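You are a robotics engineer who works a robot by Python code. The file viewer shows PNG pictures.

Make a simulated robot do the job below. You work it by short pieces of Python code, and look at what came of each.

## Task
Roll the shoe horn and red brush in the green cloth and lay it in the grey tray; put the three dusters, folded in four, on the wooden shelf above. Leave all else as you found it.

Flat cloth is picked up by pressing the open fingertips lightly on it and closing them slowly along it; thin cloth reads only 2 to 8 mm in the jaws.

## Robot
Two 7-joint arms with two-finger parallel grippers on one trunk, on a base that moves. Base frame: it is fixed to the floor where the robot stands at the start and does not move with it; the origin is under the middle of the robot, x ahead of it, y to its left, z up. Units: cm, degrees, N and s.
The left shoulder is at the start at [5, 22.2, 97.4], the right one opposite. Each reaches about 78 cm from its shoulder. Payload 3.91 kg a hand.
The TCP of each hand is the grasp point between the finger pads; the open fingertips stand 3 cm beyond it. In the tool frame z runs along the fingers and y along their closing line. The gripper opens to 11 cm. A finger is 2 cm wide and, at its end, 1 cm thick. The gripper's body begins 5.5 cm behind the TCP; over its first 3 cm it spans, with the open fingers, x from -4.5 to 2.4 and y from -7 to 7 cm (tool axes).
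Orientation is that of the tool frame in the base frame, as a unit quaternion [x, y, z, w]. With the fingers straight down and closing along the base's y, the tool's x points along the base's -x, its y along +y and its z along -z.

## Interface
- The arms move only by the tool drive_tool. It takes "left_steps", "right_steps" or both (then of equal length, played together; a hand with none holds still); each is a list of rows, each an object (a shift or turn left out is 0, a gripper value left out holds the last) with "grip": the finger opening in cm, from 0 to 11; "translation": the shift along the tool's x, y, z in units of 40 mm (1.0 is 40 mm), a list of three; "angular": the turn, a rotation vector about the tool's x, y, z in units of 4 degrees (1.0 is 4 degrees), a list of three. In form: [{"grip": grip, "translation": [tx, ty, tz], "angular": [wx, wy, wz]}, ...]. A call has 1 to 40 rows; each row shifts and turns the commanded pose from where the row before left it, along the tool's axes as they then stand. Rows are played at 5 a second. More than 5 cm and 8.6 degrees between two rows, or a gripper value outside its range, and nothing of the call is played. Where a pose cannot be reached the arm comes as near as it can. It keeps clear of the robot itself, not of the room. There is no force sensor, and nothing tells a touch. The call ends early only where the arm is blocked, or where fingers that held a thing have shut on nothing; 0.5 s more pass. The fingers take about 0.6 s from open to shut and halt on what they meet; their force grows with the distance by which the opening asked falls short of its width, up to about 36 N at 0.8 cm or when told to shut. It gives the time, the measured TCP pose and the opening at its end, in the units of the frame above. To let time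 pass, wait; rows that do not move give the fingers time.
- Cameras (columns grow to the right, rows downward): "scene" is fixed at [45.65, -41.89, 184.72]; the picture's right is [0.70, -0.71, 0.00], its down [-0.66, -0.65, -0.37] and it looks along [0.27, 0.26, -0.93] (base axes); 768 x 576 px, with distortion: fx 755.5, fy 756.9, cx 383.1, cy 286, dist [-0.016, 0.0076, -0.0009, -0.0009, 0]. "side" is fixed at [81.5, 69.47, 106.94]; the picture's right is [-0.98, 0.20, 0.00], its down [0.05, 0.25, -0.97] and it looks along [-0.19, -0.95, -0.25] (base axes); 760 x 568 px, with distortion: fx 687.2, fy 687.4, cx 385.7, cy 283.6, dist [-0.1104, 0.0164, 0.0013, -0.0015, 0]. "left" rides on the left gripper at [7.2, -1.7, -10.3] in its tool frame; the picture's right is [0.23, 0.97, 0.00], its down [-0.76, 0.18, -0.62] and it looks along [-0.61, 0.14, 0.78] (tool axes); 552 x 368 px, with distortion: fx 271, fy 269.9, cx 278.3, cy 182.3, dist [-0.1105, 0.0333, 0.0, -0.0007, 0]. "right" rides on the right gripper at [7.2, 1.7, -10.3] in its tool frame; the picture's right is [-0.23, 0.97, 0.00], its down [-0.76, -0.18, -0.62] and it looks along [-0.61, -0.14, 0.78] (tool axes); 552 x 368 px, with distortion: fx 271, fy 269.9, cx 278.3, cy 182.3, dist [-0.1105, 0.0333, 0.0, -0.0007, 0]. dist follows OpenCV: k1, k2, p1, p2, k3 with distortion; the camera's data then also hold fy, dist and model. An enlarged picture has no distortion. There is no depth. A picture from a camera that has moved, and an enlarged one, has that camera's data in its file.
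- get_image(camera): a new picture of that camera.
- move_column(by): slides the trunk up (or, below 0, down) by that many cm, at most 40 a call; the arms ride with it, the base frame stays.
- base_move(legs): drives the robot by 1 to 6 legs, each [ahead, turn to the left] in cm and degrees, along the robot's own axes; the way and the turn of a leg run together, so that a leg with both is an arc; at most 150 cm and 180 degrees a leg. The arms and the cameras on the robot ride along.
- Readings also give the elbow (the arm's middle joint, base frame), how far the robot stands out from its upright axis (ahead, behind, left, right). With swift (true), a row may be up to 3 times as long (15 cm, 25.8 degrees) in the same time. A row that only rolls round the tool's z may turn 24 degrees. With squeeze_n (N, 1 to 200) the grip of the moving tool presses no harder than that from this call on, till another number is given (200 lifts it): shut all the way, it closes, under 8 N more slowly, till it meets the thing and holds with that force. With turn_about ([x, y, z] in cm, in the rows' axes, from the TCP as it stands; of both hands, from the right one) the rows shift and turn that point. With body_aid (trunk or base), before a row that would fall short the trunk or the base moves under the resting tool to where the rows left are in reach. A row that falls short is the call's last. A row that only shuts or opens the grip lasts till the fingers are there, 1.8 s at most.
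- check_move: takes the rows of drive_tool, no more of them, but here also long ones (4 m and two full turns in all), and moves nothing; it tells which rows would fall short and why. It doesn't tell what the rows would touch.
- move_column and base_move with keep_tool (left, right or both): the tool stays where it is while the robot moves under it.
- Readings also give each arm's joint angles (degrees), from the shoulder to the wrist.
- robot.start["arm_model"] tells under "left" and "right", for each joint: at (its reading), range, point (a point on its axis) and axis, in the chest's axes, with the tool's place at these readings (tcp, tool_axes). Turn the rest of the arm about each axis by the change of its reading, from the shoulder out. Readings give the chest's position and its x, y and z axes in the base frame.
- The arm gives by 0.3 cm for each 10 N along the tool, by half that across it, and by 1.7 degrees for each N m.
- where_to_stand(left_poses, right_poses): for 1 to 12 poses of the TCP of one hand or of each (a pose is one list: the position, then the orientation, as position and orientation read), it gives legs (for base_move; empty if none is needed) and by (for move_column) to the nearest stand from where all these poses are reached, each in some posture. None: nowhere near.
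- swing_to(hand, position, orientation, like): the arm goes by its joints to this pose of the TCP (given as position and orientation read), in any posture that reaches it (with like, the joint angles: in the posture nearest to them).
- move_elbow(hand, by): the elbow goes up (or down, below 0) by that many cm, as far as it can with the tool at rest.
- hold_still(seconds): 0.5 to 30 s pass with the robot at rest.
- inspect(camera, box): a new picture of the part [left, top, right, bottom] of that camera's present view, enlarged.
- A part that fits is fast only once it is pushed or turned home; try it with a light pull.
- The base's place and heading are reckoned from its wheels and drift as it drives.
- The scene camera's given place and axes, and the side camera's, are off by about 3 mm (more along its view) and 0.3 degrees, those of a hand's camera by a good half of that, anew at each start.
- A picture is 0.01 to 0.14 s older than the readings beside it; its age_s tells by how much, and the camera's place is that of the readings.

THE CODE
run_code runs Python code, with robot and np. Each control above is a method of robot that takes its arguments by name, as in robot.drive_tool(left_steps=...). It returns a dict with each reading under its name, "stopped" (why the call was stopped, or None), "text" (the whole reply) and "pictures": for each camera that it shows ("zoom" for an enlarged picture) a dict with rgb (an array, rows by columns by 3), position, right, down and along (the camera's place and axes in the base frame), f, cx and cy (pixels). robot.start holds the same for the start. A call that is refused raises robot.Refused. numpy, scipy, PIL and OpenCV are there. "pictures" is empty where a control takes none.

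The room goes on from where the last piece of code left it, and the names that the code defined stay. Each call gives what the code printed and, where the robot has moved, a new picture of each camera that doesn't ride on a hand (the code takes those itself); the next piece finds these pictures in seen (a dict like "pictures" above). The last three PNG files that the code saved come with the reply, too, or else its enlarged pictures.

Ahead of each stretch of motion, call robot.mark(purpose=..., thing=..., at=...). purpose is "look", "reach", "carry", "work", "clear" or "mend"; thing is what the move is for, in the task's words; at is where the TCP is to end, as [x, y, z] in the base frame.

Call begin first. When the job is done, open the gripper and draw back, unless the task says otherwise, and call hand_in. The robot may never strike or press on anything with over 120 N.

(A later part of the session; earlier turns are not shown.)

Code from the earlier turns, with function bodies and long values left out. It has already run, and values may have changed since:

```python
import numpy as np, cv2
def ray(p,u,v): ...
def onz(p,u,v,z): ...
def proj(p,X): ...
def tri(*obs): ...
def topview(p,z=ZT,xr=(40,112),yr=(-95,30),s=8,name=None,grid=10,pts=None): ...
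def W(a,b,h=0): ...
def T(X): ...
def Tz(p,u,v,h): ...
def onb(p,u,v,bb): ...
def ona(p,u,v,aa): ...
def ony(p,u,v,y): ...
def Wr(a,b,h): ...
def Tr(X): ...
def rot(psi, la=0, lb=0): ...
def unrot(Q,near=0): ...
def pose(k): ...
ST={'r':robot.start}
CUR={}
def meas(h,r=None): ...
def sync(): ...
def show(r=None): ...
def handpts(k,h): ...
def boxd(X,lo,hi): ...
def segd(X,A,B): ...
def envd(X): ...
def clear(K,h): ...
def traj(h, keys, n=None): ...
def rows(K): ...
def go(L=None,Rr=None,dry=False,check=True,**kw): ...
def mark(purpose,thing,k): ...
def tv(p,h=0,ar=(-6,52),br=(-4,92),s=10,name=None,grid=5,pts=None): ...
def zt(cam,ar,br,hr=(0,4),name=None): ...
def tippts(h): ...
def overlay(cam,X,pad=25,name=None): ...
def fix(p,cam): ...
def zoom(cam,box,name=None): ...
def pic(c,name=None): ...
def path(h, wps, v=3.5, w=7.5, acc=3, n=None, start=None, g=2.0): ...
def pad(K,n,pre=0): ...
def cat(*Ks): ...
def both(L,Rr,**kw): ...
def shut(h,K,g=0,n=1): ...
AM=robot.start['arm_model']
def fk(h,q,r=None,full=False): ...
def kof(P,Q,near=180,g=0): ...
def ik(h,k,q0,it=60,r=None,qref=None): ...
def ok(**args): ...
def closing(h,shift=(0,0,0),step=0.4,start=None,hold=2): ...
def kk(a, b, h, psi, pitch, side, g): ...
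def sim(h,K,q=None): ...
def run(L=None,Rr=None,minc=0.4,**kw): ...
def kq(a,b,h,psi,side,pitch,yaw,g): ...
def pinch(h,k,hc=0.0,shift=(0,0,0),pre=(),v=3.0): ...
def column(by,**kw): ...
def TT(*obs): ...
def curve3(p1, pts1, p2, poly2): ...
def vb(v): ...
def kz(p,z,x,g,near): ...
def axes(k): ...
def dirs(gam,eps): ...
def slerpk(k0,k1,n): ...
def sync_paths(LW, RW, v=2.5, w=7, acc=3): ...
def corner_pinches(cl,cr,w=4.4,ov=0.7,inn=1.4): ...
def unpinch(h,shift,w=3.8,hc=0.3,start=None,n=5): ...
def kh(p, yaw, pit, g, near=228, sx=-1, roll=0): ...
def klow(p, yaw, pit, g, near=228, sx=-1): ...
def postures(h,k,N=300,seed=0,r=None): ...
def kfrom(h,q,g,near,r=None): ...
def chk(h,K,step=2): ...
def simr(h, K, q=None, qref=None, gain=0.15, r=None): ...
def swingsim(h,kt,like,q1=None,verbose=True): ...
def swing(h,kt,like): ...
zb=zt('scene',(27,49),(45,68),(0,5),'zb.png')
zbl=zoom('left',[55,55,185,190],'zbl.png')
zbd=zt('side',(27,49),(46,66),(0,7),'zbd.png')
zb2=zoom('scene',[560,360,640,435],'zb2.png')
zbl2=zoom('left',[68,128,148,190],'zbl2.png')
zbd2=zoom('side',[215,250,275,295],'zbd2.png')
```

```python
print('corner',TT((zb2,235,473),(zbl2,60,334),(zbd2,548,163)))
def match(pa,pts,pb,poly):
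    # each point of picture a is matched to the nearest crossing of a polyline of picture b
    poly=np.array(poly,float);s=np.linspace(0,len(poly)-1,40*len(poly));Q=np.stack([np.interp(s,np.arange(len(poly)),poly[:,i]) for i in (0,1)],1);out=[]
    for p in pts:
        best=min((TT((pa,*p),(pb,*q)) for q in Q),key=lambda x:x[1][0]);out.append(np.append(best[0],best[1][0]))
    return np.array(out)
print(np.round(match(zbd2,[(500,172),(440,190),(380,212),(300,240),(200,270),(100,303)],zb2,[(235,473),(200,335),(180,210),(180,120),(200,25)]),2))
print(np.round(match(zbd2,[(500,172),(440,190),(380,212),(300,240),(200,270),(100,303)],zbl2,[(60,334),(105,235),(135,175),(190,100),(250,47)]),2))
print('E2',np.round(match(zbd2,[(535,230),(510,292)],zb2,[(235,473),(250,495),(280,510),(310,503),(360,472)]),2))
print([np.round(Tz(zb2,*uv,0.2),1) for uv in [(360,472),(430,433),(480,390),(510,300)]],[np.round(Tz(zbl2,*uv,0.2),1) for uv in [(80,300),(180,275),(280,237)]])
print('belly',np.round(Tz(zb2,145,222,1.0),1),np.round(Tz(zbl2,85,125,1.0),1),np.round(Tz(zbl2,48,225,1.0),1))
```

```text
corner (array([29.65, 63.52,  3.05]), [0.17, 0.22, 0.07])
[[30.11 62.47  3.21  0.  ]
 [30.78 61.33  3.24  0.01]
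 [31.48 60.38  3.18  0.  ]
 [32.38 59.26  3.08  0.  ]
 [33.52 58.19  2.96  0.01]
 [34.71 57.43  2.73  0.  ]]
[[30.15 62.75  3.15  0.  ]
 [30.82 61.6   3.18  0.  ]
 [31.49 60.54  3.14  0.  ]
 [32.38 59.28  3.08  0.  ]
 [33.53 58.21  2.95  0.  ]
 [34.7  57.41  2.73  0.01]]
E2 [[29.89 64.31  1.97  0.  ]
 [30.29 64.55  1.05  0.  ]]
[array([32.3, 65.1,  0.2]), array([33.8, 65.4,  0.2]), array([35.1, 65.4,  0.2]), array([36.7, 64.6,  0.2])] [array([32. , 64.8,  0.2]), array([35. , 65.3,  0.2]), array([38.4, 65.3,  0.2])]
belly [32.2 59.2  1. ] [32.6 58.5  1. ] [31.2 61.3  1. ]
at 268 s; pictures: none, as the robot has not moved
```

```python
def kg(p,yaw,pit,roll,g,near):
    # fingers towards yaw, pitched down by pit; roll 0: camera above, +90: camera on the right, -90: on the left
    y,t,r=np.radians([yaw,pit,roll]); z=np.array([np.cos(t)*np.cos(y),np.cos(t)*np.sin(y),-np.sin(t)])
    u=np.array([np.sin(t)*np.cos(y),np.sin(t)*np.sin(y),np.cos(t)]); rt=np.array([-np.sin(y),np.cos(y),0])
    return kz(p,z,np.cos(r)*u+np.sin(r)*rt,g,near)
kp=kg((30.7,61.85,1.5),-58,48,0,2.6,230);print(np.round(kp,1),np.round(axes(kp),2))
z_=axes(kp)[2]
kpre=kg(np.array(kp[:3])-3.6*z_+[0,0,0.6],-58,48,0,2.6,230)
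seqR=[kpre,kp,kg((22,58,14),-70,52,0,0,240),kg((15,48,36),-90,60,0,0,270),kg((10,40,36),-90,50,0,0,270),kg((-3,21,24),-75,45,-25,0,290),kg((15,21,15),-55,35,-70,0,310),kg((3,21,1.5),-45,32,-90,0,315)]
K=path('right',seqR,v=4);print(len(K));print(np.round(simr('right',K,gain=0.2)[::3]))
print(chk('right',K,2))
```

```text
[ 30.7  61.8   1.5 238.  -22.3  35.6   2.6] [[ 0.39 -0.63  0.67]
 [ 0.85  0.53 -0.  ]
 [ 0.35 -0.57 -0.74]]
45
[[  86.   73.  -89.  128. -110.   68.   38.    0.  -14.   89.   34.    5.   67.   33.]
 [  83.   71.  -87.  115.  -98.   57.   11.    0.  -13.   89.   33.    9.   71.   32.]
 [  74.   62.  -83.   90.  -76.   49.  -34.    0.   -9.   87.   30.   17.   75.   26.]
 [  66.   50.  -79.   69.  -67.   49.  -56.    0.   -5.   83.   26.   22.   76.   20.]
 [  69.   52.  -81.   80.  -72.   50.  -48.    0.   -6.   84.   28.   21.   72.   23.]
 [  80.   58.  -78.   97.  -72.   64.  -39.    0.   -7.   86.   32.   17.   70.   34.]
 [  95.   50.  -74.   94.  -66.   83.  -36.    0.   -4.   83.   37.   17.   66.   47.]
 [ 106.   40.  -73.   89.  -60.   92.  -32.    0.   -1.   79.   42.   16.   60.   55.]
 [ 105.   39.  -73.  103.  -58.   75.  -19.    0.   -1.   79.   41.   10.   54.   53.]
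 [ 108.   27.  -78.  115.  -71.   59.    0.    0.    2.   73.   43.    3.   45.   49.]
 [ 110.   10.  -87.  122.  -99.   50.   26.    0.    4.   65.   45.   -5.   37.   43.]
 [ 106.    6.  -96.  123. -121.   50.   30.    0.    5.   62.   42.   -6.   36.   37.]
 [ 100.    7. -107.  108. -137.   40.   10.    0.    5.   63.   39.    4.   36.   31.]
 [  87.    6. -109.  105. -159.   47.    6.    0.    6.   63.   32.    2.   35.   23.]
 [ 103.  -23. -139.  109. -164.   62.   52.    4.    2.   49.   39.   -6.   35.   15.]]
right hand would fall short: row 13, 14, 15, 16, 17, 18, 19, 20, 21, 22 (row 13: the arm would meet the other arm; short by 3.5 cm and 1.0 degrees; another posture of the arm reaches the last pose; with body_aid the robot looks for a place from which the rows are in reach)
at 268 s; pictures: scene, side
```

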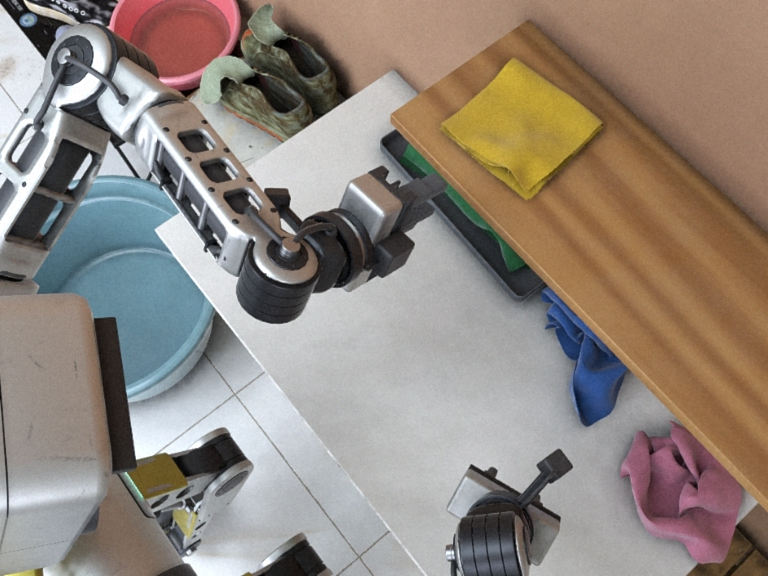

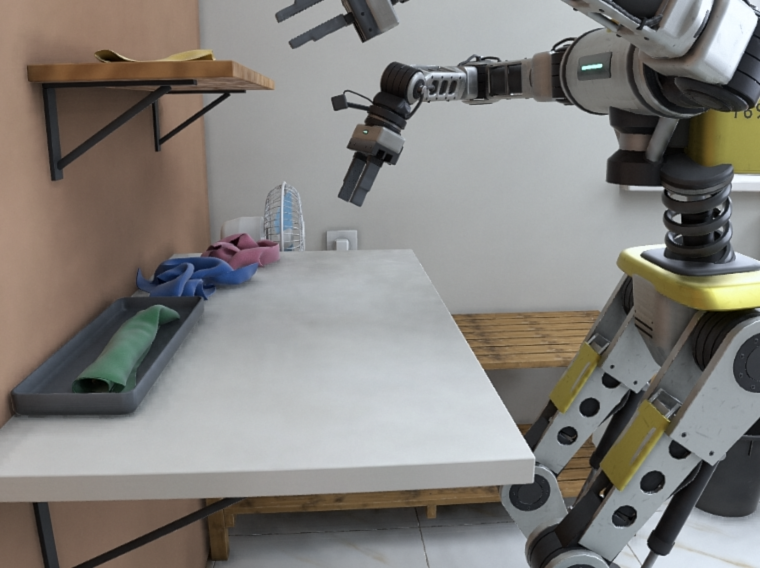

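```python
kw_=kg((7,25,18),60,28,-180,4,300);print(np.round(kw_,1))
LW=[kg((15,30,29),15,48,-115,3,285),kw_]
KL=path('left',LW,v=3.5)
seqL=[kg((13,36,14),65,15,-180,4,300),kg((8,24,28),70,60,-165,0,280),kg((-3,0,24),20,60,-110,0,270),kg((15,0,15),5,40,-95,0,270),kg((3,0,1.5),5,28,-90,0,270),kg((-2,-1.4,0),0,0,-90,4,270),kg((7,-1.4,0),0,0,-90,0,270),
      kg((12,12,14),0,10,-70,0,260),kg((20,25,32),5,12,-45,0,240),kg((28,40,56),5,10,-30,0,230),kg((35,46,57),5,10,-30,0,230),kg((36,57,45),5,10,-45,0,230),kg((35,47,36),0,12,-90,0,270)]
K2=path('left',seqL,start=KL[-1],v=4.5)
S=simr('left',cat(KL,K2),gain=0.2);print(len(KL),len(K2));print(np.round(S[::3]))
```

```text
[  7.   25.   18.  300.  -31.  -53.7   4. ]
16 78
[[ 114.   18.  -87.  109.   52.  -97.    2.    0.    2.   10.   46.    3.   39.   48.]
 [ 114.   26.  -86.  116.   62.  -94.    4.    0.    1.    6.   46.    2.   35.   48.]
 [ 107.   44.  -83.  129.   72.  -84.    8.    0.   -2.   -2.   42.    1.   26.   45.]
 [  96.   64.  -82.  140.   73.  -65.    8.    0.   -9.   -9.   36.   -1.   19.   40.]
 [  82.   84.  -86.  142.   80.  -35.   -3.    0.  -19.  -12.   34.   -2.   11.   33.]
 [  74.   90.  -90.  140.  100.  -19.  -26.    0.  -22.  -13.   34.   -3.    8.   28.]
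 [  66.   72.  -91.  131.   82.   -8.  -12.    0.  -14.  -11.   30.    1.   13.   23.]
 [  60.   61.  -86.  123.   73.   -6.   -9.    0.  -10.   -8.   26.    4.   17.   20.]
 [  77.   66.  -81.  129.   90.  -33.  -15.    0.  -10.   -9.   32.    4.   15.   32.]
 [  94.   64.  -73.  125.  109.  -69.  -20.    0.   -9.   -9.   36.    5.   15.   44.]
 [  99.   73.  -70.  127.  113.  -84.  -28.    0.  -14.  -11.   37.    2.   11.   48.]
 [ 100.  104.  -69.  135.  113.  -89.  -54.    0.  -29.  -12.   34.   -7.    1.   46.]
 [ 101.  126.  -74.  138.  108.  -82.  -76.    0.  -40.   -8.   32.  -13.   -4.   43.]
 [  97.  115.  -89.  136.   83.  -57.  -66.    0.  -34.  -11.   33.   -7.   -2.   37.]
 [  90.  102. -105.  128.   49.  -34.  -44.    0.  -28.  -13.   34.   -2.   -1.   28.]
 [ 105.  116. -143.  129.   -1.  -18.  -21.    0.  -35.  -10.   30.  -11.   -2.   17.]
 [ 116.  147. -147.  123.  -31.    4.  -20.    6.  -45.   -0.   22.  -18.   -4.   12.]
 [ 119.  147. -147.  111.   22.   35.  -81.   15.  -44.   -0.   21.  -20.   -8.    8.]
 [ 134.  147. -147.  108.   16.   25.  -76.   17.  -40.   -0.   16.  -14.   -9.    9.]
 [ 138.  147. -147.  125.   25.    2.  -97.   17.  -39.   -0.   15.  -10.   -3.   16.]
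 [  94.   76. -147.  143.  -42.  -76.    8.    0.  -15.  -12.   33.  -10.   12.   18.]
 [  95.   68. -121.  144.  -13.  -79.  -19.    4.  -11.  -10.   35.   -4.   17.   26.]
 [ 105.   55. -105.  143.   14.  -80.  -37.    0.   -6.   -6.   39.   -2.   22.   35.]
 [ 116.   42.  -94.  129.   35.  -82.  -51.    0.   -3.   -1.   45.    1.   27.   44.]
 [ 125.   29.  -88.  109.   47.  -80.  -66.    0.   -2.    5.   50.    3.   33.   55.]
 [ 127.   14.  -86.   87.   50.  -76.  -77.    0.   -1.   12.   52.    7.   38.   60.]
 [ 123.   -5.  -87.   54.   48.  -66.  -85.    0.    1.   22.   51.   14.   46.   60.]
 [ 114.  -21.  -90.   43.   38.  -63.  -67.    0.    1.   29.   45.   14.   54.   51.]
 [ 106.  -20.  -90.   47.   30.  -65.  -48.    0.    2.   29.   42.   14.   55.   46.]
 [ 101.  -16.  -89.   56.   22.  -71.  -30.    0.    4.   27.   40.   14.   54.   42.]
 [  96.   -5.  -85.   72.   17.  -78.  -13.    0.    5.   21.   38.   14.   49.   41.]]
at 268 s; pictures: none, as the robot has not moved
```

```python
def kf(p,tau,gam,toe,cam,g,near,yaw=0):
    # sheet leaves the fingers tilted tau from hanging towards +a; gam: toe-in; toe=-1 right hand, +1 left; cam=+1 camera inside
    t,c=np.radians([tau,gam]); d=np.array([np.sin(t),0,-np.cos(t)]); e=np.array([0,toe*1.,0])
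    z=np.cos(c)*d+np.sin(c)*e; x=cam*(-np.sin(c)*d+np.cos(c)*e)
    y=np.radians(yaw);M=np.array([[np.cos(y),-np.sin(y),0],[np.sin(y),np.cos(y),0],[0,0,1]])
    return kz(p,M@z,M@x,g,near)
def rz(dz):
    r=dict(ST['r']);r['chest position']=list(np.array(ST['r']['chest position'])+[0,0,dz]);return r
def simz(h,K,q=None,dz=0):
    r=rz(dz);q=np.array(ST['r'][h+'_joint angles'] if q is None else q,float);out=[]
    for k in K:
        q,e=ik(h,k,q,r=r,it=25); P,Q,pts,_=fk(h,q,r,True); out.append(np.concatenate([q,[e],Tr(pts[3]),Tr(pts[5])]))
    return np.array(out)
def seqsim(h,seq,start=None,q=None,dz=0,pr=True,v=3.5):
    st=CUR[h] if start is None else np.array(start,float);lo,hi=np.array(AM[h]['range']).T;out=[]
    for k in seq:
        K=path(h,[k],start=st,v=v,acc=1);S=simz(h,K,q,dz);q=S[-1,:7];st=K[-1];out.append(S)
        if pr: print(np.round(k[:3]).astype(int),np.round(S[-1]).astype(int),'marg',int(np.minimum(S[:,:7]-lo,hi-S[:,:7]).min()),'minj6',int(abs(S[:,5]).min()),'dj',int(abs(np.diff(S[:,:7],axis=0)).max()),'err',round(S[:,7].max(),1))
    return st,q,np.vstack(out)
st,q,_s=seqsim('right',[kpre,kp,kg((22,60,14),-70,52,0,0,240),kg((15,60,30),-90,60,0,0,270)])
for dz in (11,):
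    print('right corner, dz',dz)
    s0=np.array(st);s0[2]+=dz
    seq=[kf((10,76,32),10,35,-1,1,0,270),kf((0,88,21),25,35,-1,1,0,270),kf((14,88,13),45,35,-1,1,0,280),kf((3.5,88,1.7),55,35,-1,1,0,290),kg((-2,90,1),-15,15,-90,4,280),kg((-2,89,0),0,0,-90,4,270),kg((7.5,89,0),0,0,-90,0,270),
       kg((10,78,14),-12,15,-110,0,290),kg((16,70,30),-15,25,-130,0,310),kg((24,62,52),-8,20,-135,0,310),kg((35,60,58),0,15,-135,0,310),kg((36,49,46),0,20,-125,0,310),kg((35,59,36),0,20,-90,0,270)]
    seqsim('right',seq,s0,q,dz)
```

```text
[29 64  5] [ 69  52 -82  71 -65  48 -56   0  -6  84  28  22  76  21] marg 16 minj6 45 dj 15 err 0.0
[31 62  2] [ 67  46 -83  65 -65  45 -58   0  -4  82  26  23  74  18] marg 63 minj6 45 dj 3 err 0.0
[22 60 14] [ 81  61 -84  93 -69  60 -45   0  -8  86  32  17  73  31] marg 50 minj6 45 dj 6 err 0.0
[15 60 30] [101  58 -77  94 -59  92 -47   0  -7  86  38  15  71  49] marg 22 minj6 59 dj 6 err 0.0
right corner, dz 11
[10 76 32] [ 87  89 -79  98 -56  83 -84   0 -22  91  46   7  89  50] marg 22 minj6 83 dj 7 err 0.0
[ 0 88 21] [  82  111 -101   93  -43   68 -133    0  -33   90   46   -8  101   37] marg 31 minj6 68 dj 8 err 0.0
[14 88 13] [  77   83 -118   68   -1   51 -172    1  -19   91   43    1  101   26] marg 0 minj6 51 dj 13 err 0.9
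[ 4 88  2] [ -19   42   24   58  -63   73 -172    1  -29   82   25  -11  101   12] marg 0 minj6 50 dj 48 err 9.4
[-2 90  1] [ -11   12   70   65  -89   85 -172    9  -29   69   17  -23   95    7] marg 0 minj6 76 dj 9 err 8.6
[-2 89  0] [  -1    3   89   58  -89   89 -172   13  -24   65   16  -24   89    0] marg 0 minj6 85 dj 3 err 13.0
[ 8 89  0] [   7    5   81   54  -91   79 -172   14  -20   66   16  -15   89    0] marg 0 minj6 78 dj 3 err 13.6
[10 78 14] [ -27   11   36  113  -93   44 -172    1  -36   68   19  -11   82   20] marg 0 minj6 44 dj 12 err 13.6
[16 70 30] [  -8   35   24  136 -129   66 -131    0  -26   79   22   -3   75   39] marg 0 minj6 40 dj 10 err 1.3
[24 62 52] [  60   36  -15  124 -142   96 -106    0   -2   79   35    4   65   60] marg 6 minj6 65 dj 9 err 0.0
[35 60 58] [  75   24  -28   96 -158   85 -107    0    3   73   40   14   60   64] marg 5 minj6 85 dj 7 err 0.0
[36 49 46] [  74   21  -53   96 -164   82  -74    0    3   71   39   15   49   54] marg 0 minj6 81 dj 8 err 0.1
[35 59 36] [  60   42  -54  106 -164   66  -33    0   -3   80   35   14   59   44] marg 0 minj6 65 dj 8 err 0.4
at 268 s; pictures: none, as the robot has not moved
```

```python
for dz in (0,11):
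    print('RIGHT dz',dz)
    st,q,_s=seqsim('right',[kpre,kp,kg((22,58,14),-70,52,0,0,240),kg((15,46,37-dz),-90,65,0,0,270)],pr=False)
    s0=np.array(st);s0[2]+=dz
    for tau,gam in ((40,40),(30,40),(45,55)):
        print(tau,gam)
        seqsim('right',[kf((10,34,32),5,gam,-1,1,0,270),kf((0,21,21),15,gam,-1,1,0,270),kf((14,21,13),tau*0.8,gam,-1,1,0,280),kf((3.5,21,1.7),tau,gam,-1,1,0,290)],s0,q,dz)
    print('LEFT dz',dz)
    s0=CUR['left'].copy();s0[2]+=dz
    seq=[kg((15,30,29),15,48,-115,3,285),kg((7,25,18),50,30,-180,4,300),kg((13,36,14),55,20,-180,4,300),kf((10,12,32),20,25,1,-1,0,270,yaw=20),kf((0,-1,21),35,25,1,-1,0,270,yaw=20),kf((14,-1,13),50,15,1,-1,0,270),kf((3.5,-1,1.7),60,10,1,-1,0,270),kg((-2,-1.4,0),0,0,-90,4,270),kg((7.5,-1.4,0),0,0,-90,0,270),
      kg((12,12,12),0,8,-70,0,260),kg((21,27,30),5,10,-45,0,240),kg((26,40,54),5,10,-35,0,230),kg((35,46,57),5,10,-35,0,230),kg((36,57,45),5,10,-45,0,230),kg((35,47,36),0,12,-90,0,270)]
    seqsim('left',seq,s0,None,dz)
```

```text
RIGHT dz 0
40 40
[10 34 32] [104  31 -78 107 -70  64 -13   0   2  75  41   9  48  49] marg 21 minj6 64 dj 7 err 0.0
[ 0 21 21] [ 104    5  -94  119 -113   51   32    0    5   62   41   -4   35   37] marg 24 minj6 50 dj 8 err 0.0
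[14 21 13] [  94    6 -107  102 -136   40   21    0    6   63   36    5   35   27] marg 24 minj6 39 dj 4 err 0.0
[ 4 21  2] [  83   -7 -126  110 -164   59   54    5    5   56   30   -8   35   15] marg 0 minj6 39 dj 12 err 4.8
30 40
[10 34 32] [104  31 -78 107 -70  64 -13   0   2  75  41   9  48  49] marg 21 minj6 64 dj 7 err 0.0
[ 0 21 21] [ 104    5  -94  119 -113   51   32    0    5   62   41   -4   35   37] marg 24 minj6 50 dj 8 err 0.0
[14 21 13] [  94    6 -106   98 -121   36   12    0    6   63   36    7   35   28] marg 24 minj6 36 dj 4 err 0.0
[ 4 21  2] [  72    3 -112  109 -164   53   34    0    4   61   25   -5   35   16] marg 0 minj6 36 dj 10 err 0.1
45 55
[10 34 32] [ 94  38 -75 113 -69  51 -19   0   0  78  37   9  52  45] marg 21 minj6 50 dj 8 err 0.0
[ 0 21 21] [  88   14  -91  125 -131   45   30    0    5   67   33   -3   39   33] marg 18 minj6 38 dj 12 err 0.0
[14 21 13] [  80   15 -101  103 -150   27   13    0    5   67   29    7   39   23] marg 13 minj6 27 dj 5 err 0.0
[ 4 21  2] [   6    7  -57  108 -164   39  -57    1  -20   63    5   -5   39   11] marg 0 minj6 27 dj 21 err 1.0
LEFT dz 0
[15 30 29] [100  43 -76 130  70 -88   6   0  -1  -2  39   1  26  45] marg 14 minj6 88 dj 6 err 0.0
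[ 7 25 18] [ 64  90 -80 144  57 -23  22   2 -22 -13  34  -4  10  29] marg 0 minj6 22 dj 12 err 2.9
[13 36 14] [ 52  59 -78 130  21 -22  44   0 -10  -7  24   1  19  22] marg 0 minj6 22 dj 12 err 2.4
[10 12 32] [117  77 -89 106 125 -89 -77   0 -16 -12  38   7   1  51] marg 10 minj6 20 dj 23 err 0.0
[ 0 -1 21] [ 113  118  -97  115  122  -84 -117    0  -35  -10   30   -8  -14   37] marg 25 minj6 84 dj 7 err 0.0
[14 -1 13] [ 108  107 -120  119   86  -30  -87    0  -30  -12   31   -2   -7   27] marg 24 minj6 29 dj 10 err 0.0
[ 4 -1  2] [ 105  125 -147  121   62    2  -91    1  -39   -8   29  -15   -5   13] marg 0 minj6 1 dj 6 err 0.9
[-2 -1  0] [ 120  147 -147  109   22   37  -81   15  -44    0   21  -20   -9    8] marg 0 minj6 2 dj 17 err 15.1
[ 8 -1  0] [ 136  147 -147  108   16   23  -76   17  -40    0   16  -13   -9   10] marg 0 minj6 23 dj 5 err 17.4
[12 12 12] [ 137  147 -147  144  -33  -32  -53   23  -39    0   16  -12    3   22] marg 0 minj6 2 dj 22 err 23.2
[21 27 30] [ 123   39 -126  138   14  -80  -19    0   -3   -1   47   -1   25   34] marg 0 minj6 32 dj 62 err 27.6
[26 40 54] [ 143   15 -107   95   60  -66  -57    0   -6   11   58    4   38   58] marg 6 minj6 66 dj 7 err 0.0
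[35 46 57] [ 134   -3 -106   58   65  -57  -73    0   -2   21   55   13   44   61] marg 19 minj6 57 dj 10 err 0.0
[36 57 45] [ 120  -23 -111   43   55  -57  -52    1   -1   30   47   15   55   49] marg 0 minj6 56 dj 5 err 0.6
[35 47 36] [ 114   -3 -109   77   37  -71    9    0    3   21   46   13   47   41] marg 0 minj6 57 dj 10 err 0.5
RIGHT dz 11
40 40
[10 34 32] [ 92  33 -85 114 -84  54 -12   0   2  76  46   9  48  49] marg 30 minj6 54 dj 6 err 0.0
[ 0 21 21] [  81    5 -100  117 -136   55   30    0    5   62   40   -4   35   37] marg 24 minj6 48 dj 9 err 0.0
[14 21 13] [  74    5 -108   93 -153   38   19    0    4   62   37    5   35   27] marg 10 minj6 37 dj 5 err 0.0
[ 4 21  2] [  51    3 -115   95 -164   51   32   12   -1   61   26   -8   35   16] marg 0 minj6 37 dj 9 err 12.0
30 40
[10 34 32] [ 92  33 -85 114 -84  54 -12   0   2  76  46   9  48  49] marg 30 minj6 54 dj 6 err 0.0
[ 0 21 21] [  81    5 -100  117 -136   55   30    0    5   62   40   -4   35   37] marg 24 minj6 48 dj 9 err 0.0
[14 21 13] [  77    5 -108   90 -137   33   12    0    5   62   38    7   35   28] marg 26 minj6 33 dj 6 err 0.0
[ 4 21  2] [  39    8  -96   92 -164   44    7    5   -6   63   22   -5   35   17] marg 0 minj6 33 dj 10 err 5.4
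45 55
[10 34 32] [ 82  40 -82 116 -80  41 -24   0   0  79  42   9  52  45] marg 27 minj6 41 dj 8 err 0.0
[ 0 21 21] [  63   15  -93  120 -147   44   18    0    2   67   32   -3   39   33] marg 17 minj6 34 dj 13 err 0.0
[14 21 13] [  60   13  -97   91 -160   20    4    0    1   66   30    7   39   23] marg 3 minj6 20 dj 6 err 0.0
[ 4 21  2] [   8    8  -64   86 -164   17  -56    0  -19   64   16   -5   39   11] marg 0 minj6 16 dj 15 err 0.0
LEFT dz 11
[15 30 29] [ 90  45 -90 134  49 -80  13   0  -1  -3  45   1  26  45] marg 9 minj6 79 dj 4 err 0.0
[ 7 25 18] [ 46  81 -87 136   4 -13  56   0 -19 -12  41  -5  10  29] marg 1 minj6 13 dj 11 err 0.0
[13 36 14] [ 37  52 -79 115 -10 -11  61   0 -12  -5  30   1  19  22] marg 8 minj6 11 dj 7 err 0.0
[10 12 32] [ 148   79 -143  114  -57   68   92    0  -19  -12   50    7    1   51] marg 0 minj6 0 dj 75 err 34.6
[ 0 -1 21] [ 143  132 -128  113  -79   91   56    0  -34   -6   30   -8  -14   37] marg 3 minj6 67 dj 11 err 0.0
[14 -1 13] [ 163  147 -147  110 -115   61   66    4  -30    0   22   -3   -9   29] marg 0 minj6 60 dj 9 err 4.4
[ 4 -1  2] [ 136  147 -147  104  -78   23   20   13  -40    0   27  -14  -10   19] marg 0 minj6 23 dj 14 err 12.6
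[-2 -1  0] [ 135  147 -147   90    5   46  -74   25  -40    0   27  -18  -14   15] marg 0 minj6 20 dj 27 err 25.0
[ 8 -1  0] [ 147  147 -147   90   -1   36  -70   27  -36    0   24  -12  -14   17] marg 0 minj6 35 dj 4 err 27.2
[12 12 12] [ 147  147 -147  144  -41  -16  -89   41  -36    0   24  -10    3   36] marg 0 minj6 1 dj 28 err 41.2
[21 27 30] [ 102   36 -131  132   -7  -87  -13    0    1    1   49   -1   25   34] marg 0 minj6 24 dj 80 err 45.1
[26 40 54] [ 128   17 -105  108   42  -76  -45    0   -1   10   63    4   38   58] marg 11 minj6 76 dj 7 err 0.0
[35 46 57] [ 123    2 -105   76   45  -63  -57    0    1   18   61   13   44   61] marg 25 minj6 63 dj 8 err 0.0
[36 57 45] [ 106  -20 -109   53   34  -62  -40    0    2   29   53   14   55   49] marg 2 minj6 62 dj 6 err 0.0
[35 47 36] [  94   -2 -105   77   17  -76   11    0    6   20   47   13   47   41] marg 2 minj6 62 dj 8 err 0.0
at 268 s; pictures: none, as the robot has not moved
```

```python
for dz in (11,):
    print('RIGHT dz',dz)
    st,q,_s=seqsim('right',[kpre,kp,kg((22,60,14),-70,52,0,0,240),kg((15,55,37-dz),-90,65,0,0,270)],pr=False)
    s0=np.array(st);s0[2]+=dz
    for gam in (40,20):
        print(gam)
        seq=[kf((15,68,42),25,gam,-1,1,0,270),kf((22,82.5,45),45,gam,-1,1,0,270),kf((38,82.5,41),55,gam,-1,1,0,280),kf((41,82.5,47),60,gam,-1,1,0,280),kf((31,82.5,35.5),65,gam,-1,1,0,290),
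             kg((25,83,35.5),-10,15,-90,4,280),kg((26,82.4,33.5),0,5,-90,4,270),kg((35,82.4,33.7),0,5,-90,0,270),kg((35,72,46),0,10,-115,0,290),kg((35,58,58),0,15,-135,0,310),kg((36,46.5,45),-5,20,-125,0,310),kg((35,56.5,36),0,20,-90,0,270)]
        seqsim('right',seq,s0,q,dz)
    print('LEFT dz',dz)
    s0=CUR['left'].copy();s0[2]+=dz
    for gam in (15,30):
        seq=[kg((10,33,26),30,40,-150,4,290),kg((14,44,18),50,25,-180,4,300),kf((15,46,42),30,gam,1,-1,0,270,yaw=15),kf((22,60.5,45),55,gam,1,-1,0,270,yaw=10),kf((38,60.5,41),65,gam,1,-1,0,270,yaw=10),kf((41,60.5,47),75,gam,1,-1,0,270,yaw=10),kf((31,60.5,35.5),70,gam,1,-1,0,270)]
        seqsim('left',seq,s0,None,dz)
```

```text
RIGHT dz 11
40
[15 68 42] [ 94  81 -71 102 -55  75 -75   0 -18  91  47   8  82  57] marg 28 minj6 75 dj 8 err 0.0
[22 82 45] [  92   78  -69   69  -50   79 -112    0  -16   90   46   10   97   57] marg 36 minj6 75 dj 7 err 0.0
[38 82 41] [  96   37  -68    2  -53   83 -147    1    1   78   49   23   96   51] marg 0 minj6 76 dj 26 err 1.1
[41 82 47] [ 101   35  -64    2  -56   81 -146    3    1   77   51   23   94   55] marg 0 minj6 78 dj 10 err 3.2
[31 82 36] [  63   66  -51   58  -42   60 -145    0  -12   88   40   16   97   43] marg 0 minj6 60 dj 20 err 3.2
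[25 83 36] [  51   94  -62  107 -125    5  -55    0  -24   91   46    4   87   41] marg 26 minj6 5 dj 43 err 0.0
[26 82 34] [  96   90 -116  117 -164   31   26   17  -22   91   45    3   80   36] marg 0 minj6 5 dj 33 err 17.5
[35 82 34] [  29   61  -26   91 -164   17  -41    0  -15   87   33   13   82   36] marg 0 minj6 17 dj 41 err 17.5
[35 72 46] [  61   60  -44  104 -151   49  -68    0   -9   86   39   13   72   50] marg 0 minj6 17 dj 6 err 0.0
[35 58 58] [  90   36  -54   96 -146   77  -88    0    1   77   47   14   58   64] marg 12 minj6 48 dj 5 err 0.0
[36 46 45] [  78   23  -60   96 -159   76  -70    0    3   72   40   15   48   53] marg 5 minj6 75 dj 4 err 0.0
[35 56 36] [  67   40  -64  105 -164   67  -26    1   -2   79   37   14   57   44] marg 0 minj6 67 dj 9 err 0.6
20
[15 68 42] [104  76 -75 110 -75  83 -57   0 -15  90  48   6  76  61] marg 28 minj6 83 dj 6 err 0.0
[22 82 45] [100  83 -74  88 -73  70 -91   0 -19  91  47   7  90  60] marg 31 minj6 70 dj 7 err 0.0
[38 82 41] [  91   58  -75   54  -69   54 -112    0   -7   86   46   21   90   53] marg 44 minj6 53 dj 8 err 0.0
[41 82 47] [  98   49  -73   40  -69   57 -118    0   -3   83   49   23   90   57] marg 37 minj6 53 dj 7 err 0.0
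[31 82 36] [  74   79  -73   84  -59   30 -118    0  -17   90   44   12   90   44] marg 37 minj6 29 dj 11 err 0.0
[25 83 36] [  72   94  -81  107 -118    7  -63    0  -24   91   46    4   87   41] marg 37 minj6 6 dj 25 err 0.0
[26 82 34] [ 119   90 -139  117 -164   31   26   18  -22   91   45    3   80   36] marg 0 minj6 6 dj 34 err 17.5
[35 82 34] [  31   63  -29   91 -164   17  -36    2  -15   87   34   13   82   36] marg 0 minj6 17 dj 52 err 17.7
[35 72 46] [  61   60  -44  104 -151   49  -68    0   -9   86   39   13   72   50] marg 0 minj6 17 dj 6 err 0.0
[35 58 58] [  90   36  -54   96 -146   77  -88    0    1   77   47   14   58   64] marg 12 minj6 48 dj 5 err 0.0
[36 46 45] [  78   23  -60   96 -159   76  -70    0    3   72   40   15   48   53] marg 5 minj6 75 dj 4 err 0.0
[35 56 36] [  67   40  -64  105 -164   67  -26    1   -2   79   37   14   57   44] marg 0 minj6 67 dj 9 err 0.6
LEFT dz 11
[10 33 26] [ 75  49 -90 144  28 -72  43   1  -4  -4  40  -4  25  40] marg 0 minj6 72 dj 6 err 0.7
[14 44 18] [ 52  37 -87 119   2 -38  60   0  -4   1  30   1  29  27] marg 0 minj6 37 dj 7 err 0.7
[15 46 42] [116  19 -90 103  93 -68 -20   0   2   9  58   6  38  60] marg 19 minj6 37 dj 11 err 0.0
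[22 60 45] [118  -8 -98  80  66 -60  -4   0   2  23  59   6  52  57] marg 14 minj6 59 dj 5 err 0.0
[38 60 41] [ 103  -18 -106   42   60  -36  -23    0    3   28   51   20   52   50] marg 4 minj6 36 dj 10 err 0.0
[41 60 47] [ 104  -23 -106   29   57  -29  -26    0    2   30   51   22   51   53] marg 0 minj6 29 dj 5 err 0.0
[31 60 36] [ 103  -19 -113   65   36  -58   15    0    3   28   51   11   55   43] marg 0 minj6 29 dj 11 err 0.0
[10 33 26] [ 75  49 -90 144  28 -72  43   1  -4  -4  40  -4  25  40] marg 0 minj6 72 dj 6 err 0.7
[14 44 18] [ 52  37 -87 119   2 -38  60   0  -4   1  30   1  29  27] marg 0 minj6 37 dj 7 err 0.7
[15 46 42] [116  27 -95 106 103 -51 -32   0   1   5  57   9  33  59] marg 20 minj6 37 dj 13 err 0.0
[22 60 45] [ 119    0 -102   86   67  -39   -5    0    2   19   59    9   47   56] marg 23 minj6 39 dj 7 err 0.0
[38 60 41] [ 102  -11 -108   45   81  -19  -42    0    4   25   51   23   47   49] marg 11 minj6 19 dj 10 err 0.0
[41 60 47] [ 102  -15 -103   32   87  -15  -59    0    4   27   51   25   46   52] marg 7 minj6 15 dj 7 err 0.0
[31 60 36] [  95   -6 -103   73   22  -45   10    0    5   22   48   13   50   42] marg 7 minj6 13 dj 25 err 0.0
at 268 s; pictures: none, as the robot has not moved
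```

```python
def lowelbow(h,k,q,dh,dz=0):
    r=rz(dz);q=np.array(q,float);h0=Tr(fk(h,q,r,True)[2][3])[2]
    for _ in range(200):
        P,Qc,pts,axs=fk(h,q,r,True);J=np.vstack([np.cross(axs,P-pts).T,20*axs.T]);n=np.linalg.svd(J)[2][-1]
        hh=Tr(pts[3])[2]
        if abs(hh-h0)>=abs(dh): break
        d=Tr(fk(h,q+n,r,True)[2][3])[2]-hh;q=q+n*np.sign(d*dh)*1.5;q,e=ik(h,k,q,r=r,it=5)
    return q
for dz in (0,4):
  for de in (0,-8):
    print('RIGHT dz',dz,'elbow',de)
    st,q,_s=seqsim('right',[kpre,kp,kg((22,60,14),-70,52,0,0,240),kg((15,55,37-dz),-90,55,0,0,270)],pr=False)
    s0=np.array(st);s0[2]+=dz
    if de: q=lowelbow('right',s0,q,de,dz)
    gam=25
    seq=[kf((17,68,42),40,gam,-1,1,0,270),kf((24,82,44),60,gam,-1,1,0,270),kf((36,82,41),70,gam,-1,1,0,280),kf((39.5,82,47),75,gam,-1,1,0,280),kf((29.5,82,35.5),68,gam,-1,1,0,290),
             kg((24,83,35.5),-10,20,-90,4,280),kg((25,82.4,33.5),0,10,-90,4,270),kg((34,82.4,33.7),0,10,-90,0,270),kg((35,72,46),0,10,-115,0,290),kg((35,58,58),-5,15,-135,0,310),kg((36,46.5,45),-8,20,-125,0,310),kg((35,56.5,36),-8,22,-90,0,270)]
    seqsim('right',seq,s0,q,dz)
  print('LEFT dz',dz)
  s0=CUR['left'].copy();s0[2]+=dz
  gam=25
  seq=[kg((12,35,26),30,40,-150,4,290),kg((14,44,18),50,25,-180,4,300),kf((17,46,42),45,gam,1,-1,0,270,yaw=10),kf((24,59.5,44),70,gam,1,-1,0,270,yaw=5),kf((36,59.5,41),78,gam,1,-1,0,270,yaw=5),kf((39.5,59.5,47),85,gam,1,-1,0,270,yaw=5),kf((29.5,59.5,35.5),70,gam,1,-1,0,270)]
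  seqsim('left',seq,s0,None,dz)
```

```text
RIGHT dz 0 elbow 0
[17 68 42] [110  73 -67 103 -73  83 -62   0 -14  89  39   4  77  57] marg 21 minj6 82 dj 4 err 0.0
[24 82 44] [103  78 -66  81 -68  68 -99   0 -17  90  37   7  91  54] marg 32 minj6 67 dj 7 err 0.0
[36 82 41] [  94   62  -66   60  -64   52 -118    0   -9   87   36   17   91   48] marg 47 minj6 52 dj 6 err 0.0
[40 82 47] [ 102   50  -64   41  -65   57 -126    0   -4   83   39   20   91   52] marg 38 minj6 52 dj 9 err 0.0
[30 82 36] [  84   79  -67   82  -60   44 -115    0  -17   90   35   11   91   43] marg 38 minj6 44 dj 10 err 0.0
[24 83 36] [ 86  93 -70 106 -91  36 -84   0 -24  91  35   4  87  43] marg 37 minj6 35 dj 11 err 0.0
[25 82 34] [  83   94  -77  115 -143   26  -33    0  -24   91   35    3   82   37] marg 20 minj6 26 dj 19 err 0.0
[34 82 34] [  84   76  -77   96 -139   26  -41    0  -15   90   34   12   82   38] marg 20 minj6 25 dj 6 err 0.0
[35 72 46] [ 102   61  -77   97 -133   50  -67    0   -9   87   38   13   72   50] marg 24 minj6 25 dj 5 err 0.0
[35 58 58] [ 120   36  -78   78 -119   65  -93    0   -2   77   47   14   60   64] marg 30 minj6 49 dj 4 err 0.0
[36 46 45] [ 109   27  -82   87 -132   66  -65    0    2   73   44   16   49   53] marg 32 minj6 65 dj 6 err 0.0
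[35 56 36] [  94   46  -76  101 -137   61  -34    0   -2   81   36   15   59   44] marg 26 minj6 60 dj 6 err 0.0
RIGHT dz 0 elbow -8
[17 68 42] [ 77  57 -20 103 -89 103 -59   0  -8  86  32   4  77  57] marg 1 minj6 103 dj 5 err 0.0
[24 82 44] [ 68  62 -10  81 -92  87 -95   0 -10  88  31   7  91  54] marg 11 minj6 87 dj 7 err 0.0
[36 82 41] [  73   48  -15   60  -99   71 -115    0   -4   83   30   17   91   48] marg 27 minj6 71 dj 6 err 0.0
[40 82 47] [  89   40  -18   41 -103   70 -125    0   -1   80   36   20   91   52] marg 38 minj6 70 dj 9 err 0.0
[30 82 36] [  47   59   -3   82  -91   68 -108    0  -11   87   25   11   91   43] marg 38 minj6 67 dj 10 err 0.0
[24 83 36] [  18   70   16  106 -105   58  -88    0  -19   90   26    4   87   43] marg 37 minj6 57 dj 10 err 0.0
[25 82 34] [  11   59   18  115 -131   50  -73    0  -19   87   20    3   82   37] marg 28 minj6 50 dj 9 err 0.0
[34 82 34] [  38   55   -8   96 -135   46  -77    0  -12   86   22   12   82   38] marg 28 minj6 45 dj 9 err 0.0
[35 72 46] [  69   46  -27   97 -144   67  -89    0   -3   82   29   13   72   50] marg 20 minj6 45 dj 6 err 0.0
[35 58 58] [  99   25  -40   78 -141   82 -107    0    3   73   40   14   60   64] marg 20 minj6 66 dj 5 err 0.0
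[36 46 45] [  85   16  -46   87 -152   82  -85    0    5   68   34   16   49   53] marg 11 minj6 81 dj 4 err 0.0
[35 56 36] [  64   28  -32  101 -152   79  -60    0    1   74   24   15   59   44] marg 11 minj6 78 dj 5 err 0.0
LEFT dz 0
[12 35 26] [ 88  42 -73 139  55 -81  37   0  -1  -2  34  -3  27  40] marg 4 minj6 80 dj 5 err 0.0
[14 44 18] [ 62  38 -77 129  24 -50  51   0  -2   0  23   1  29  27] marg 4 minj6 50 dj 8 err 0.0
[17 46 42] [114  23 -75 102  84 -70 -23   0   2   7  46   5  34  56] marg 14 minj6 50 dj 10 err 0.0
[24 60 44] [115  -2 -86  83  49 -60  -9   0   3  20  47   6  49  51] marg 20 minj6 59 dj 7 err 0.0
[36 60 41] [106  -8 -93  58  39 -39 -16   0   4  23  42  17  49  45] marg 15 minj6 38 dj 7 err 0.0
[40 60 47] [109 -14 -92  40  45 -29 -27   0   3  26  43  21  49  49] marg 8 minj6 28 dj 8 err 0.0
[30 60 36] [105  -6 -93  76  37 -57  -3   0   4  22  42  11  50  42] marg 8 minj6 28 dj 9 err 0.0
RIGHT dz 4 elbow 0
[17 68 42] [105  77 -69 108 -74  76 -63   0 -16  90  41   4  77  57] marg 26 minj6 76 dj 4 err 0.0
[24 82 44] [  98   82  -69   86  -65   61 -101    0  -19   91   40    7   91   54] marg 35 minj6 61 dj 8 err 0.0
[36 82 41] [  90   65  -69   64  -59   47 -122    0  -10   88   39   17   91   48] marg 50 minj6 46 dj 6 err 0.0
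[40 82 47] [  97   55  -67   48  -60   51 -128    0   -6   85   41   20   91   52] marg 44 minj6 46 dj 7 err 0.0
[30 82 36] [  80   81  -70   84  -54   38 -121    0  -17   90   38   11   91   43] marg 44 minj6 38 dj 8 err 0.0
[24 83 36] [ 82  95 -73 108 -94  28 -83   0 -25  91  39   4  87  43] marg 36 minj6 27 dj 14 err 0.0
[25 82 34] [  82   94  -85  116 -161   23  -17    0  -24   91   39    3   82   37] marg 3 minj6 21 dj 25 err 0.0
[34 82 34] [  84   77  -85   96 -154   21  -26    0  -16   90   38   12   82   38] marg 3 minj6 21 dj 6 err 0.0
[35 72 46] [ 105   64  -87  100 -139   45  -58    0  -10   87   42   13   72   50] marg 9 minj6 21 dj 7 err 0.0
[35 58 58] [ 121   40  -87   86 -120   60  -85    0   -4   79   51   14   60   64] marg 24 minj6 44 dj 4 err 0.0
[36 46 45] [ 110   29  -90   91 -134   62  -57    0    1   74   48   16   49   53] marg 29 minj6 60 dj 6 err 0.0
[35 56 36] [  95   47  -85  104 -142   56  -26    0   -3   82   40   15   59   44] marg 21 minj6 55 dj 6 err 0.0
RIGHT dz 4 elbow -8
[17 68 42] [ 68  65 -21 108 -86  94 -60   0 -11  88  35   4  77  57] marg 7 minj6 93 dj 5 err 0.0
[24 82 44] [ 56  69 -10  86 -85  77 -97   0 -14  89  34   7  91  54] marg 21 minj6 76 dj 7 err 0.0
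[36 82 41] [  65   51  -17   64  -93   65 -116    0   -6   84   32   17   91   48] marg 38 minj6 65 dj 6 err 0.0
[40 82 47] [  81   44  -20   48  -97   66 -124    0   -2   82   37   20   91   52] marg 45 minj6 65 dj 7 err 0.0
[30 82 36] [  39   63   -5   84  -85   59 -111    0  -14   88   29   11   91   43] marg 45 minj6 58 dj 8 err 0.0
[24 83 36] [   2   73   22  108 -103   47  -88    0  -22   90   30    4   87   43] marg 36 minj6 45 dj 15 err 0.0
[25 82 34] [   1   61   18  116 -135   41  -68    0  -22   88   25    3   82   37] marg 28 minj6 40 dj 11 err 0.0
[34 82 34] [  32   57  -10   96 -137   38  -72    0  -14   86   25   12   82   38] marg 26 minj6 38 dj 11 err 0.0
[35 72 46] [  63   49  -27  100 -145   62  -86    0   -5   83   31   13   72   50] marg 18 minj6 38 dj 6 err 0.0
[35 58 58] [  93   28  -41   86 -142   80 -104    0    3   74   42   14   60   64] marg 18 minj6 62 dj 5 err 0.0
[36 46 45] [  80   18  -48   91 -155   80  -83    0    4   69   35   16   49   53] marg 9 minj6 79 dj 4 err 0.0
[35 56 36] [  58   30  -33  104 -155   74  -58    0   -1   75   26   15   59   44] marg 8 minj6 74 dj 5 err 0.0
LEFT dz 4
[12 35 26] [ 83  43 -79 141  46 -78  39   0  -1  -2  36  -3  27  40] marg 3 minj6 77 dj 6 err 0.0
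[14 44 18] [ 58  38 -81 126  16 -46  53   0  -3   0  26   1  29  27] marg 3 minj6 45 dj 8 err 0.0
[17 46 42] [114  25 -81 107  81 -64 -19   0   1   6  50   5  34  56] marg 16 minj6 45 dj 10 err 0.0
[24 60 44] [113  -2 -91  86  45 -58  -2   0   3  20  50   6  49  51] marg 21 minj6 58 dj 7 err 0.0
[36 60 41] [104  -7 -98  61  33 -38  -7   0   4  23  45  17  49  45] marg 15 minj6 37 dj 7 err 0.0
[40 60 47] [106 -12 -98  46  35 -29 -14   0   4  25  46  21  49  49] marg 10 minj6 28 dj 7 err 0.0
[30 60 36] [102  -6 -97  77  32 -56   3   0   5  22  45  11  50  42] marg 10 minj6 28 dj 8 err 0.0
at 268 s; pictures: none, as the robot has not moved
```

```python
kp=kg((30.75,61.75,0.95),-57,63,0,3.0,230);z_=axes(kp)[2]
kpre=kg(np.array(kp[:3])-4.2*z_,-57,63,0,3.0,230)
kw_=kg((10.5,42,20),48,30,-178,4,300)
RW=[kg((23,64.5,10.5),-40,63,0,3.4,220),kpre]
LW=[kg((15,39,29),20,40,-130,3,285),kw_]
A,B=both(LW,RW,v=3.0,w=7)
go(A,B,dry=True)
print(np.round(sim('left',A)[::3]));print(np.round(sim('right',B)[::3]))
```

```text
left rows 13 max step [2.4 7.7] {}
right rows 13 max step [1.9 4. ] {'table': (4.2, 13), 'shelf': (2.5, 10), 'strut': (5.9, 13)}
hands gap 22.3 0
every row is in reach
[[113.  18. -87. 109.  51. -98.   1.   0.   3.  10.  46.   3.  39.  48.]
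 [109.  21. -82. 115.  55. -97.  10.   0.   3.   8.  44.   1.  37.  47.]
 [ 98.  27. -77. 126.  56. -90.  27.   0.   3.   5.  39.  -1.  34.  44.]
 [ 83.  34. -76. 135.  46. -78.  42.   0.   2.   2.  32.  -2.  30.  38.]
 [ 68.  39. -76. 138.  32. -63.  52.   0.  -1.  -0.  26.  -2.  28.  31.]]
[[  86.   73.  -90.  128. -110.   68.   38.    0.  -14.   89.   34.    5.   67.   33.]
 [  86.   71.  -90.  120. -105.   64.   26.    0.  -12.   89.   34.    8.   68.   32.]
 [  84.   64.  -90.  103.  -95.   59.    2.    0.   -9.   87.   33.   14.   71.   31.]
 [  81.   55.  -89.   86.  -86.   57.  -21.    0.   -6.   85.   31.   20.   72.   28.]
 [  77.   46.  -88.   70.  -80.   58.  -38.    0.   -3.   82.   30.   24.   72.   25.]]
at 268 s; pictures: scene, side
```

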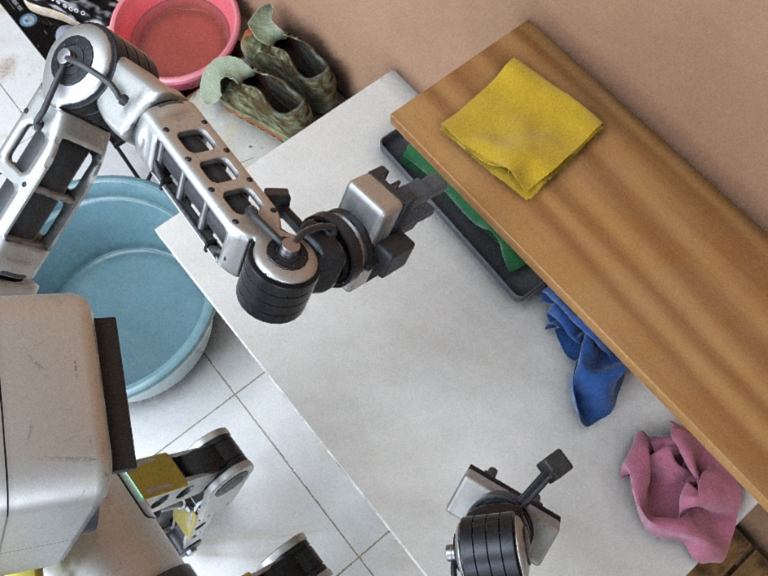

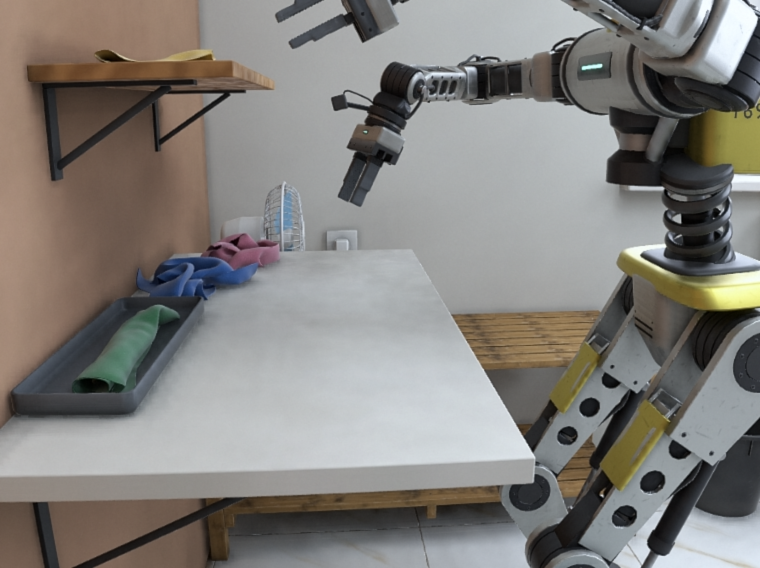

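```python
RW=[kg((22.5,64.5,7.8),-42,61,0,3.4,220),kpre]
A,B=both(LW,RW,v=3.0,w=7)
mark('reach','blue duster',kp)
run(A,B);show()
r_=pic('right','r.png');zr=zoom('right',[170,40,380,200],'zr.png');zbd=zt('side',(25,40),(58,66),(0,9),'zbd.png')
print(np.round(proj(zr,[W(29.65,63.45,3.1),W(30.8,61.45,3.2),W(31.5,60.45,3.15),W(32.4,59.3,3.1)])))
```

```text
left rows 13 max step [2.4 7.7] {}
right rows 13 max step [1.9 4.1] {'table': (4.2, 13), 'shelf': (2.9, 13), 'strut': (5.9, 13)}
hands gap 22.3 0
left tip [ 10.53  42.05  19.96 310.   -39.96 -44.63   3.85] j [67.5, 39.8, -76.9, 138.2, 31.0, -61.5, 52.9] elb [-1.47 -0.54 25.7 ]
right tip [ 29.88  63.46   4.92 237.15 -14.73  22.75   3.15] j [76.4, 45.4, -86.5, 68.5, -79.4, 59.0, -40.1] elb [-2.41 81.3  29.3 ]
clock 270.7 stopped None chest [-29.05  39.19  34.47]
[[284. 229.]
 [262. 146.]
 [255. 100.]
 [249.  42.]]
at 271 s; pictures: scene, side, r.png, zr.png, zbd.png
```

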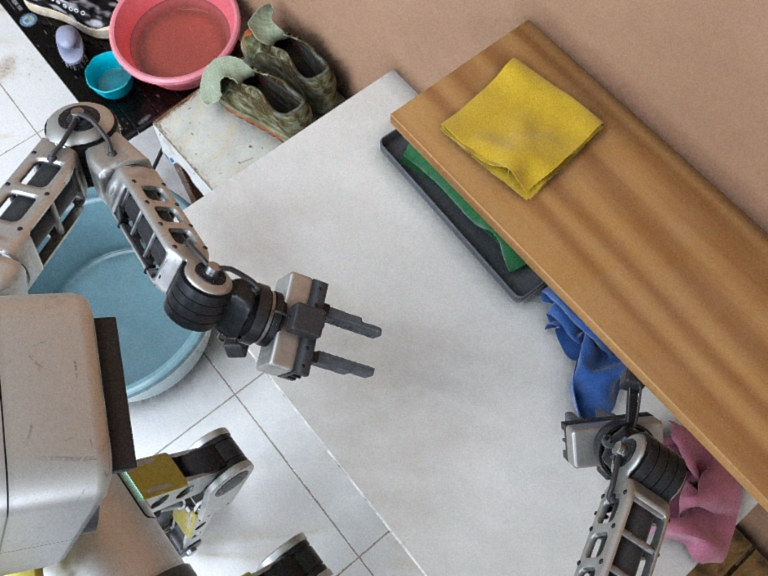

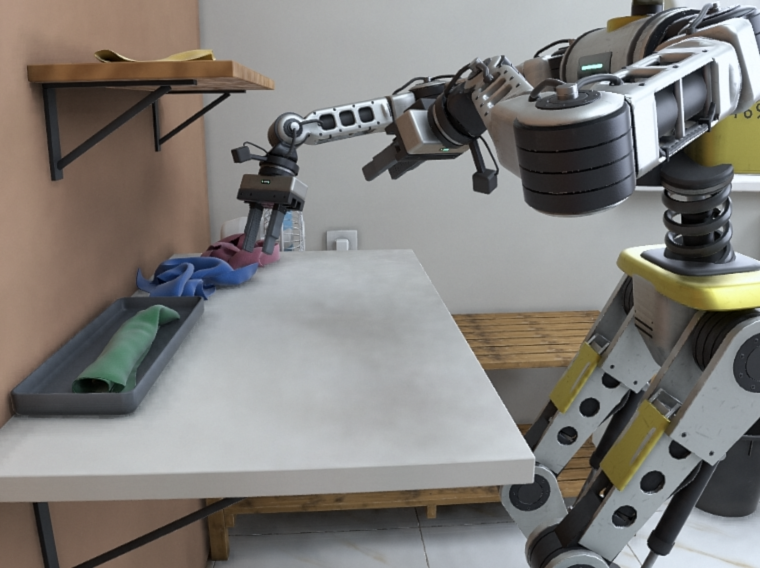

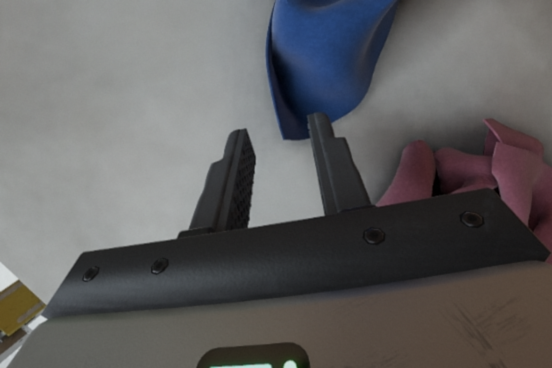

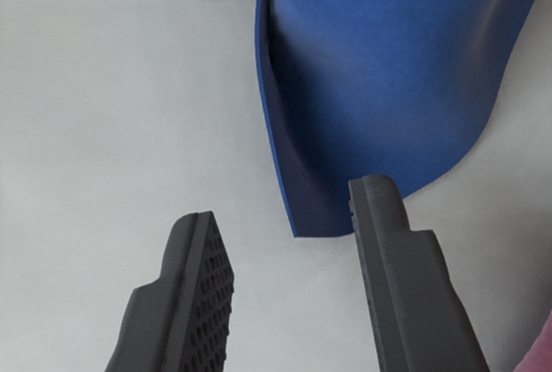

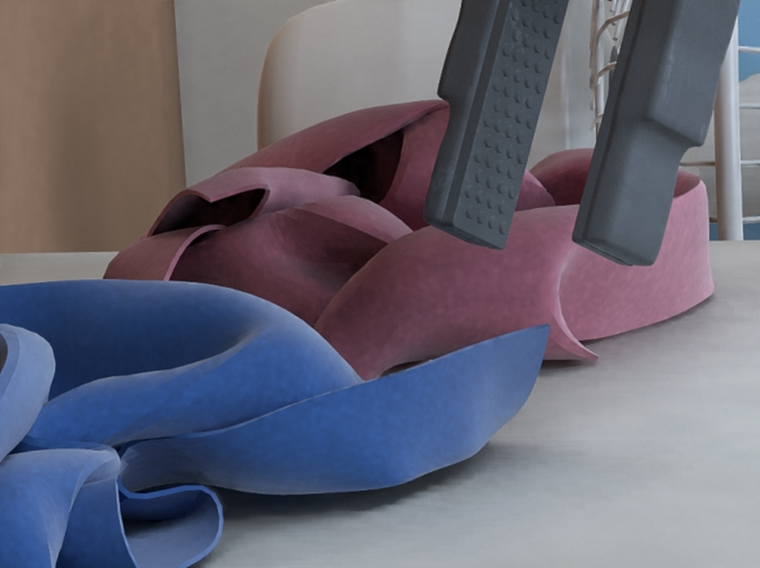

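```python
PK1=zoom('right',[370,90,552,215]);PK1r=r_
kp=kg((30.9,61.85,0.95),-57,63,0,3.0,230)
K0=path('right',[kp],v=1.6,acc=2)
K1=closing('right',start=K0[-1],step=0.75,hold=2)
kh_=kg((15,58,38),-85,62,0,0,265)
K2=path('right',[kg((27.5,61.8,3.5),-57,60,0,0,235),kg((19,61,13),-68,58,0,0,245),kg((15.5,59.5,26),-80,60,0,0,260),kh_],start=K1[-1],v=3.4)
mark('reach','blue duster',kp)
run(None,cat(K0,K1));print(ST['r']['right_gripper_width'])
mark('carry','blue duster',kh_)
run(None,K2);show()
l=pic('left','l.png');zd2=zt('side',(3,27),(50,62),(-1,40),'zd2.png');r_=pic('right','r.png')
```

```text
right rows 11 max step [1.4 0. ] {'table': (0.5, 11), 'shelf': (2.9, 0), 'strut': (5.9, 0)}
0.22
right rows 16 max step [3.4 3.7] {'table': (0.5, 0), 'shelf': (5.4, 7)}
left tip [ 10.53  42.04  19.95 309.88 -39.89 -44.65   3.85] j [67.7, 39.8, -76.9, 138.2, 31.2, -61.6, 52.8] elb [-1.47 -0.54 25.7 ]
right tip [ 15.04  58.06  38.19 264.87  -2.61  28.02   0.22] j [108.4, 50.2, -71.2, 87.1, -59.0, 100.8, -35.2] elb [-4.93 83.09 41.5 ]
clock 278.1 stopped None chest [-29.05  39.19  34.42]
at 280 s; pictures: scene, side, l.png, zd2.png, r.png
```

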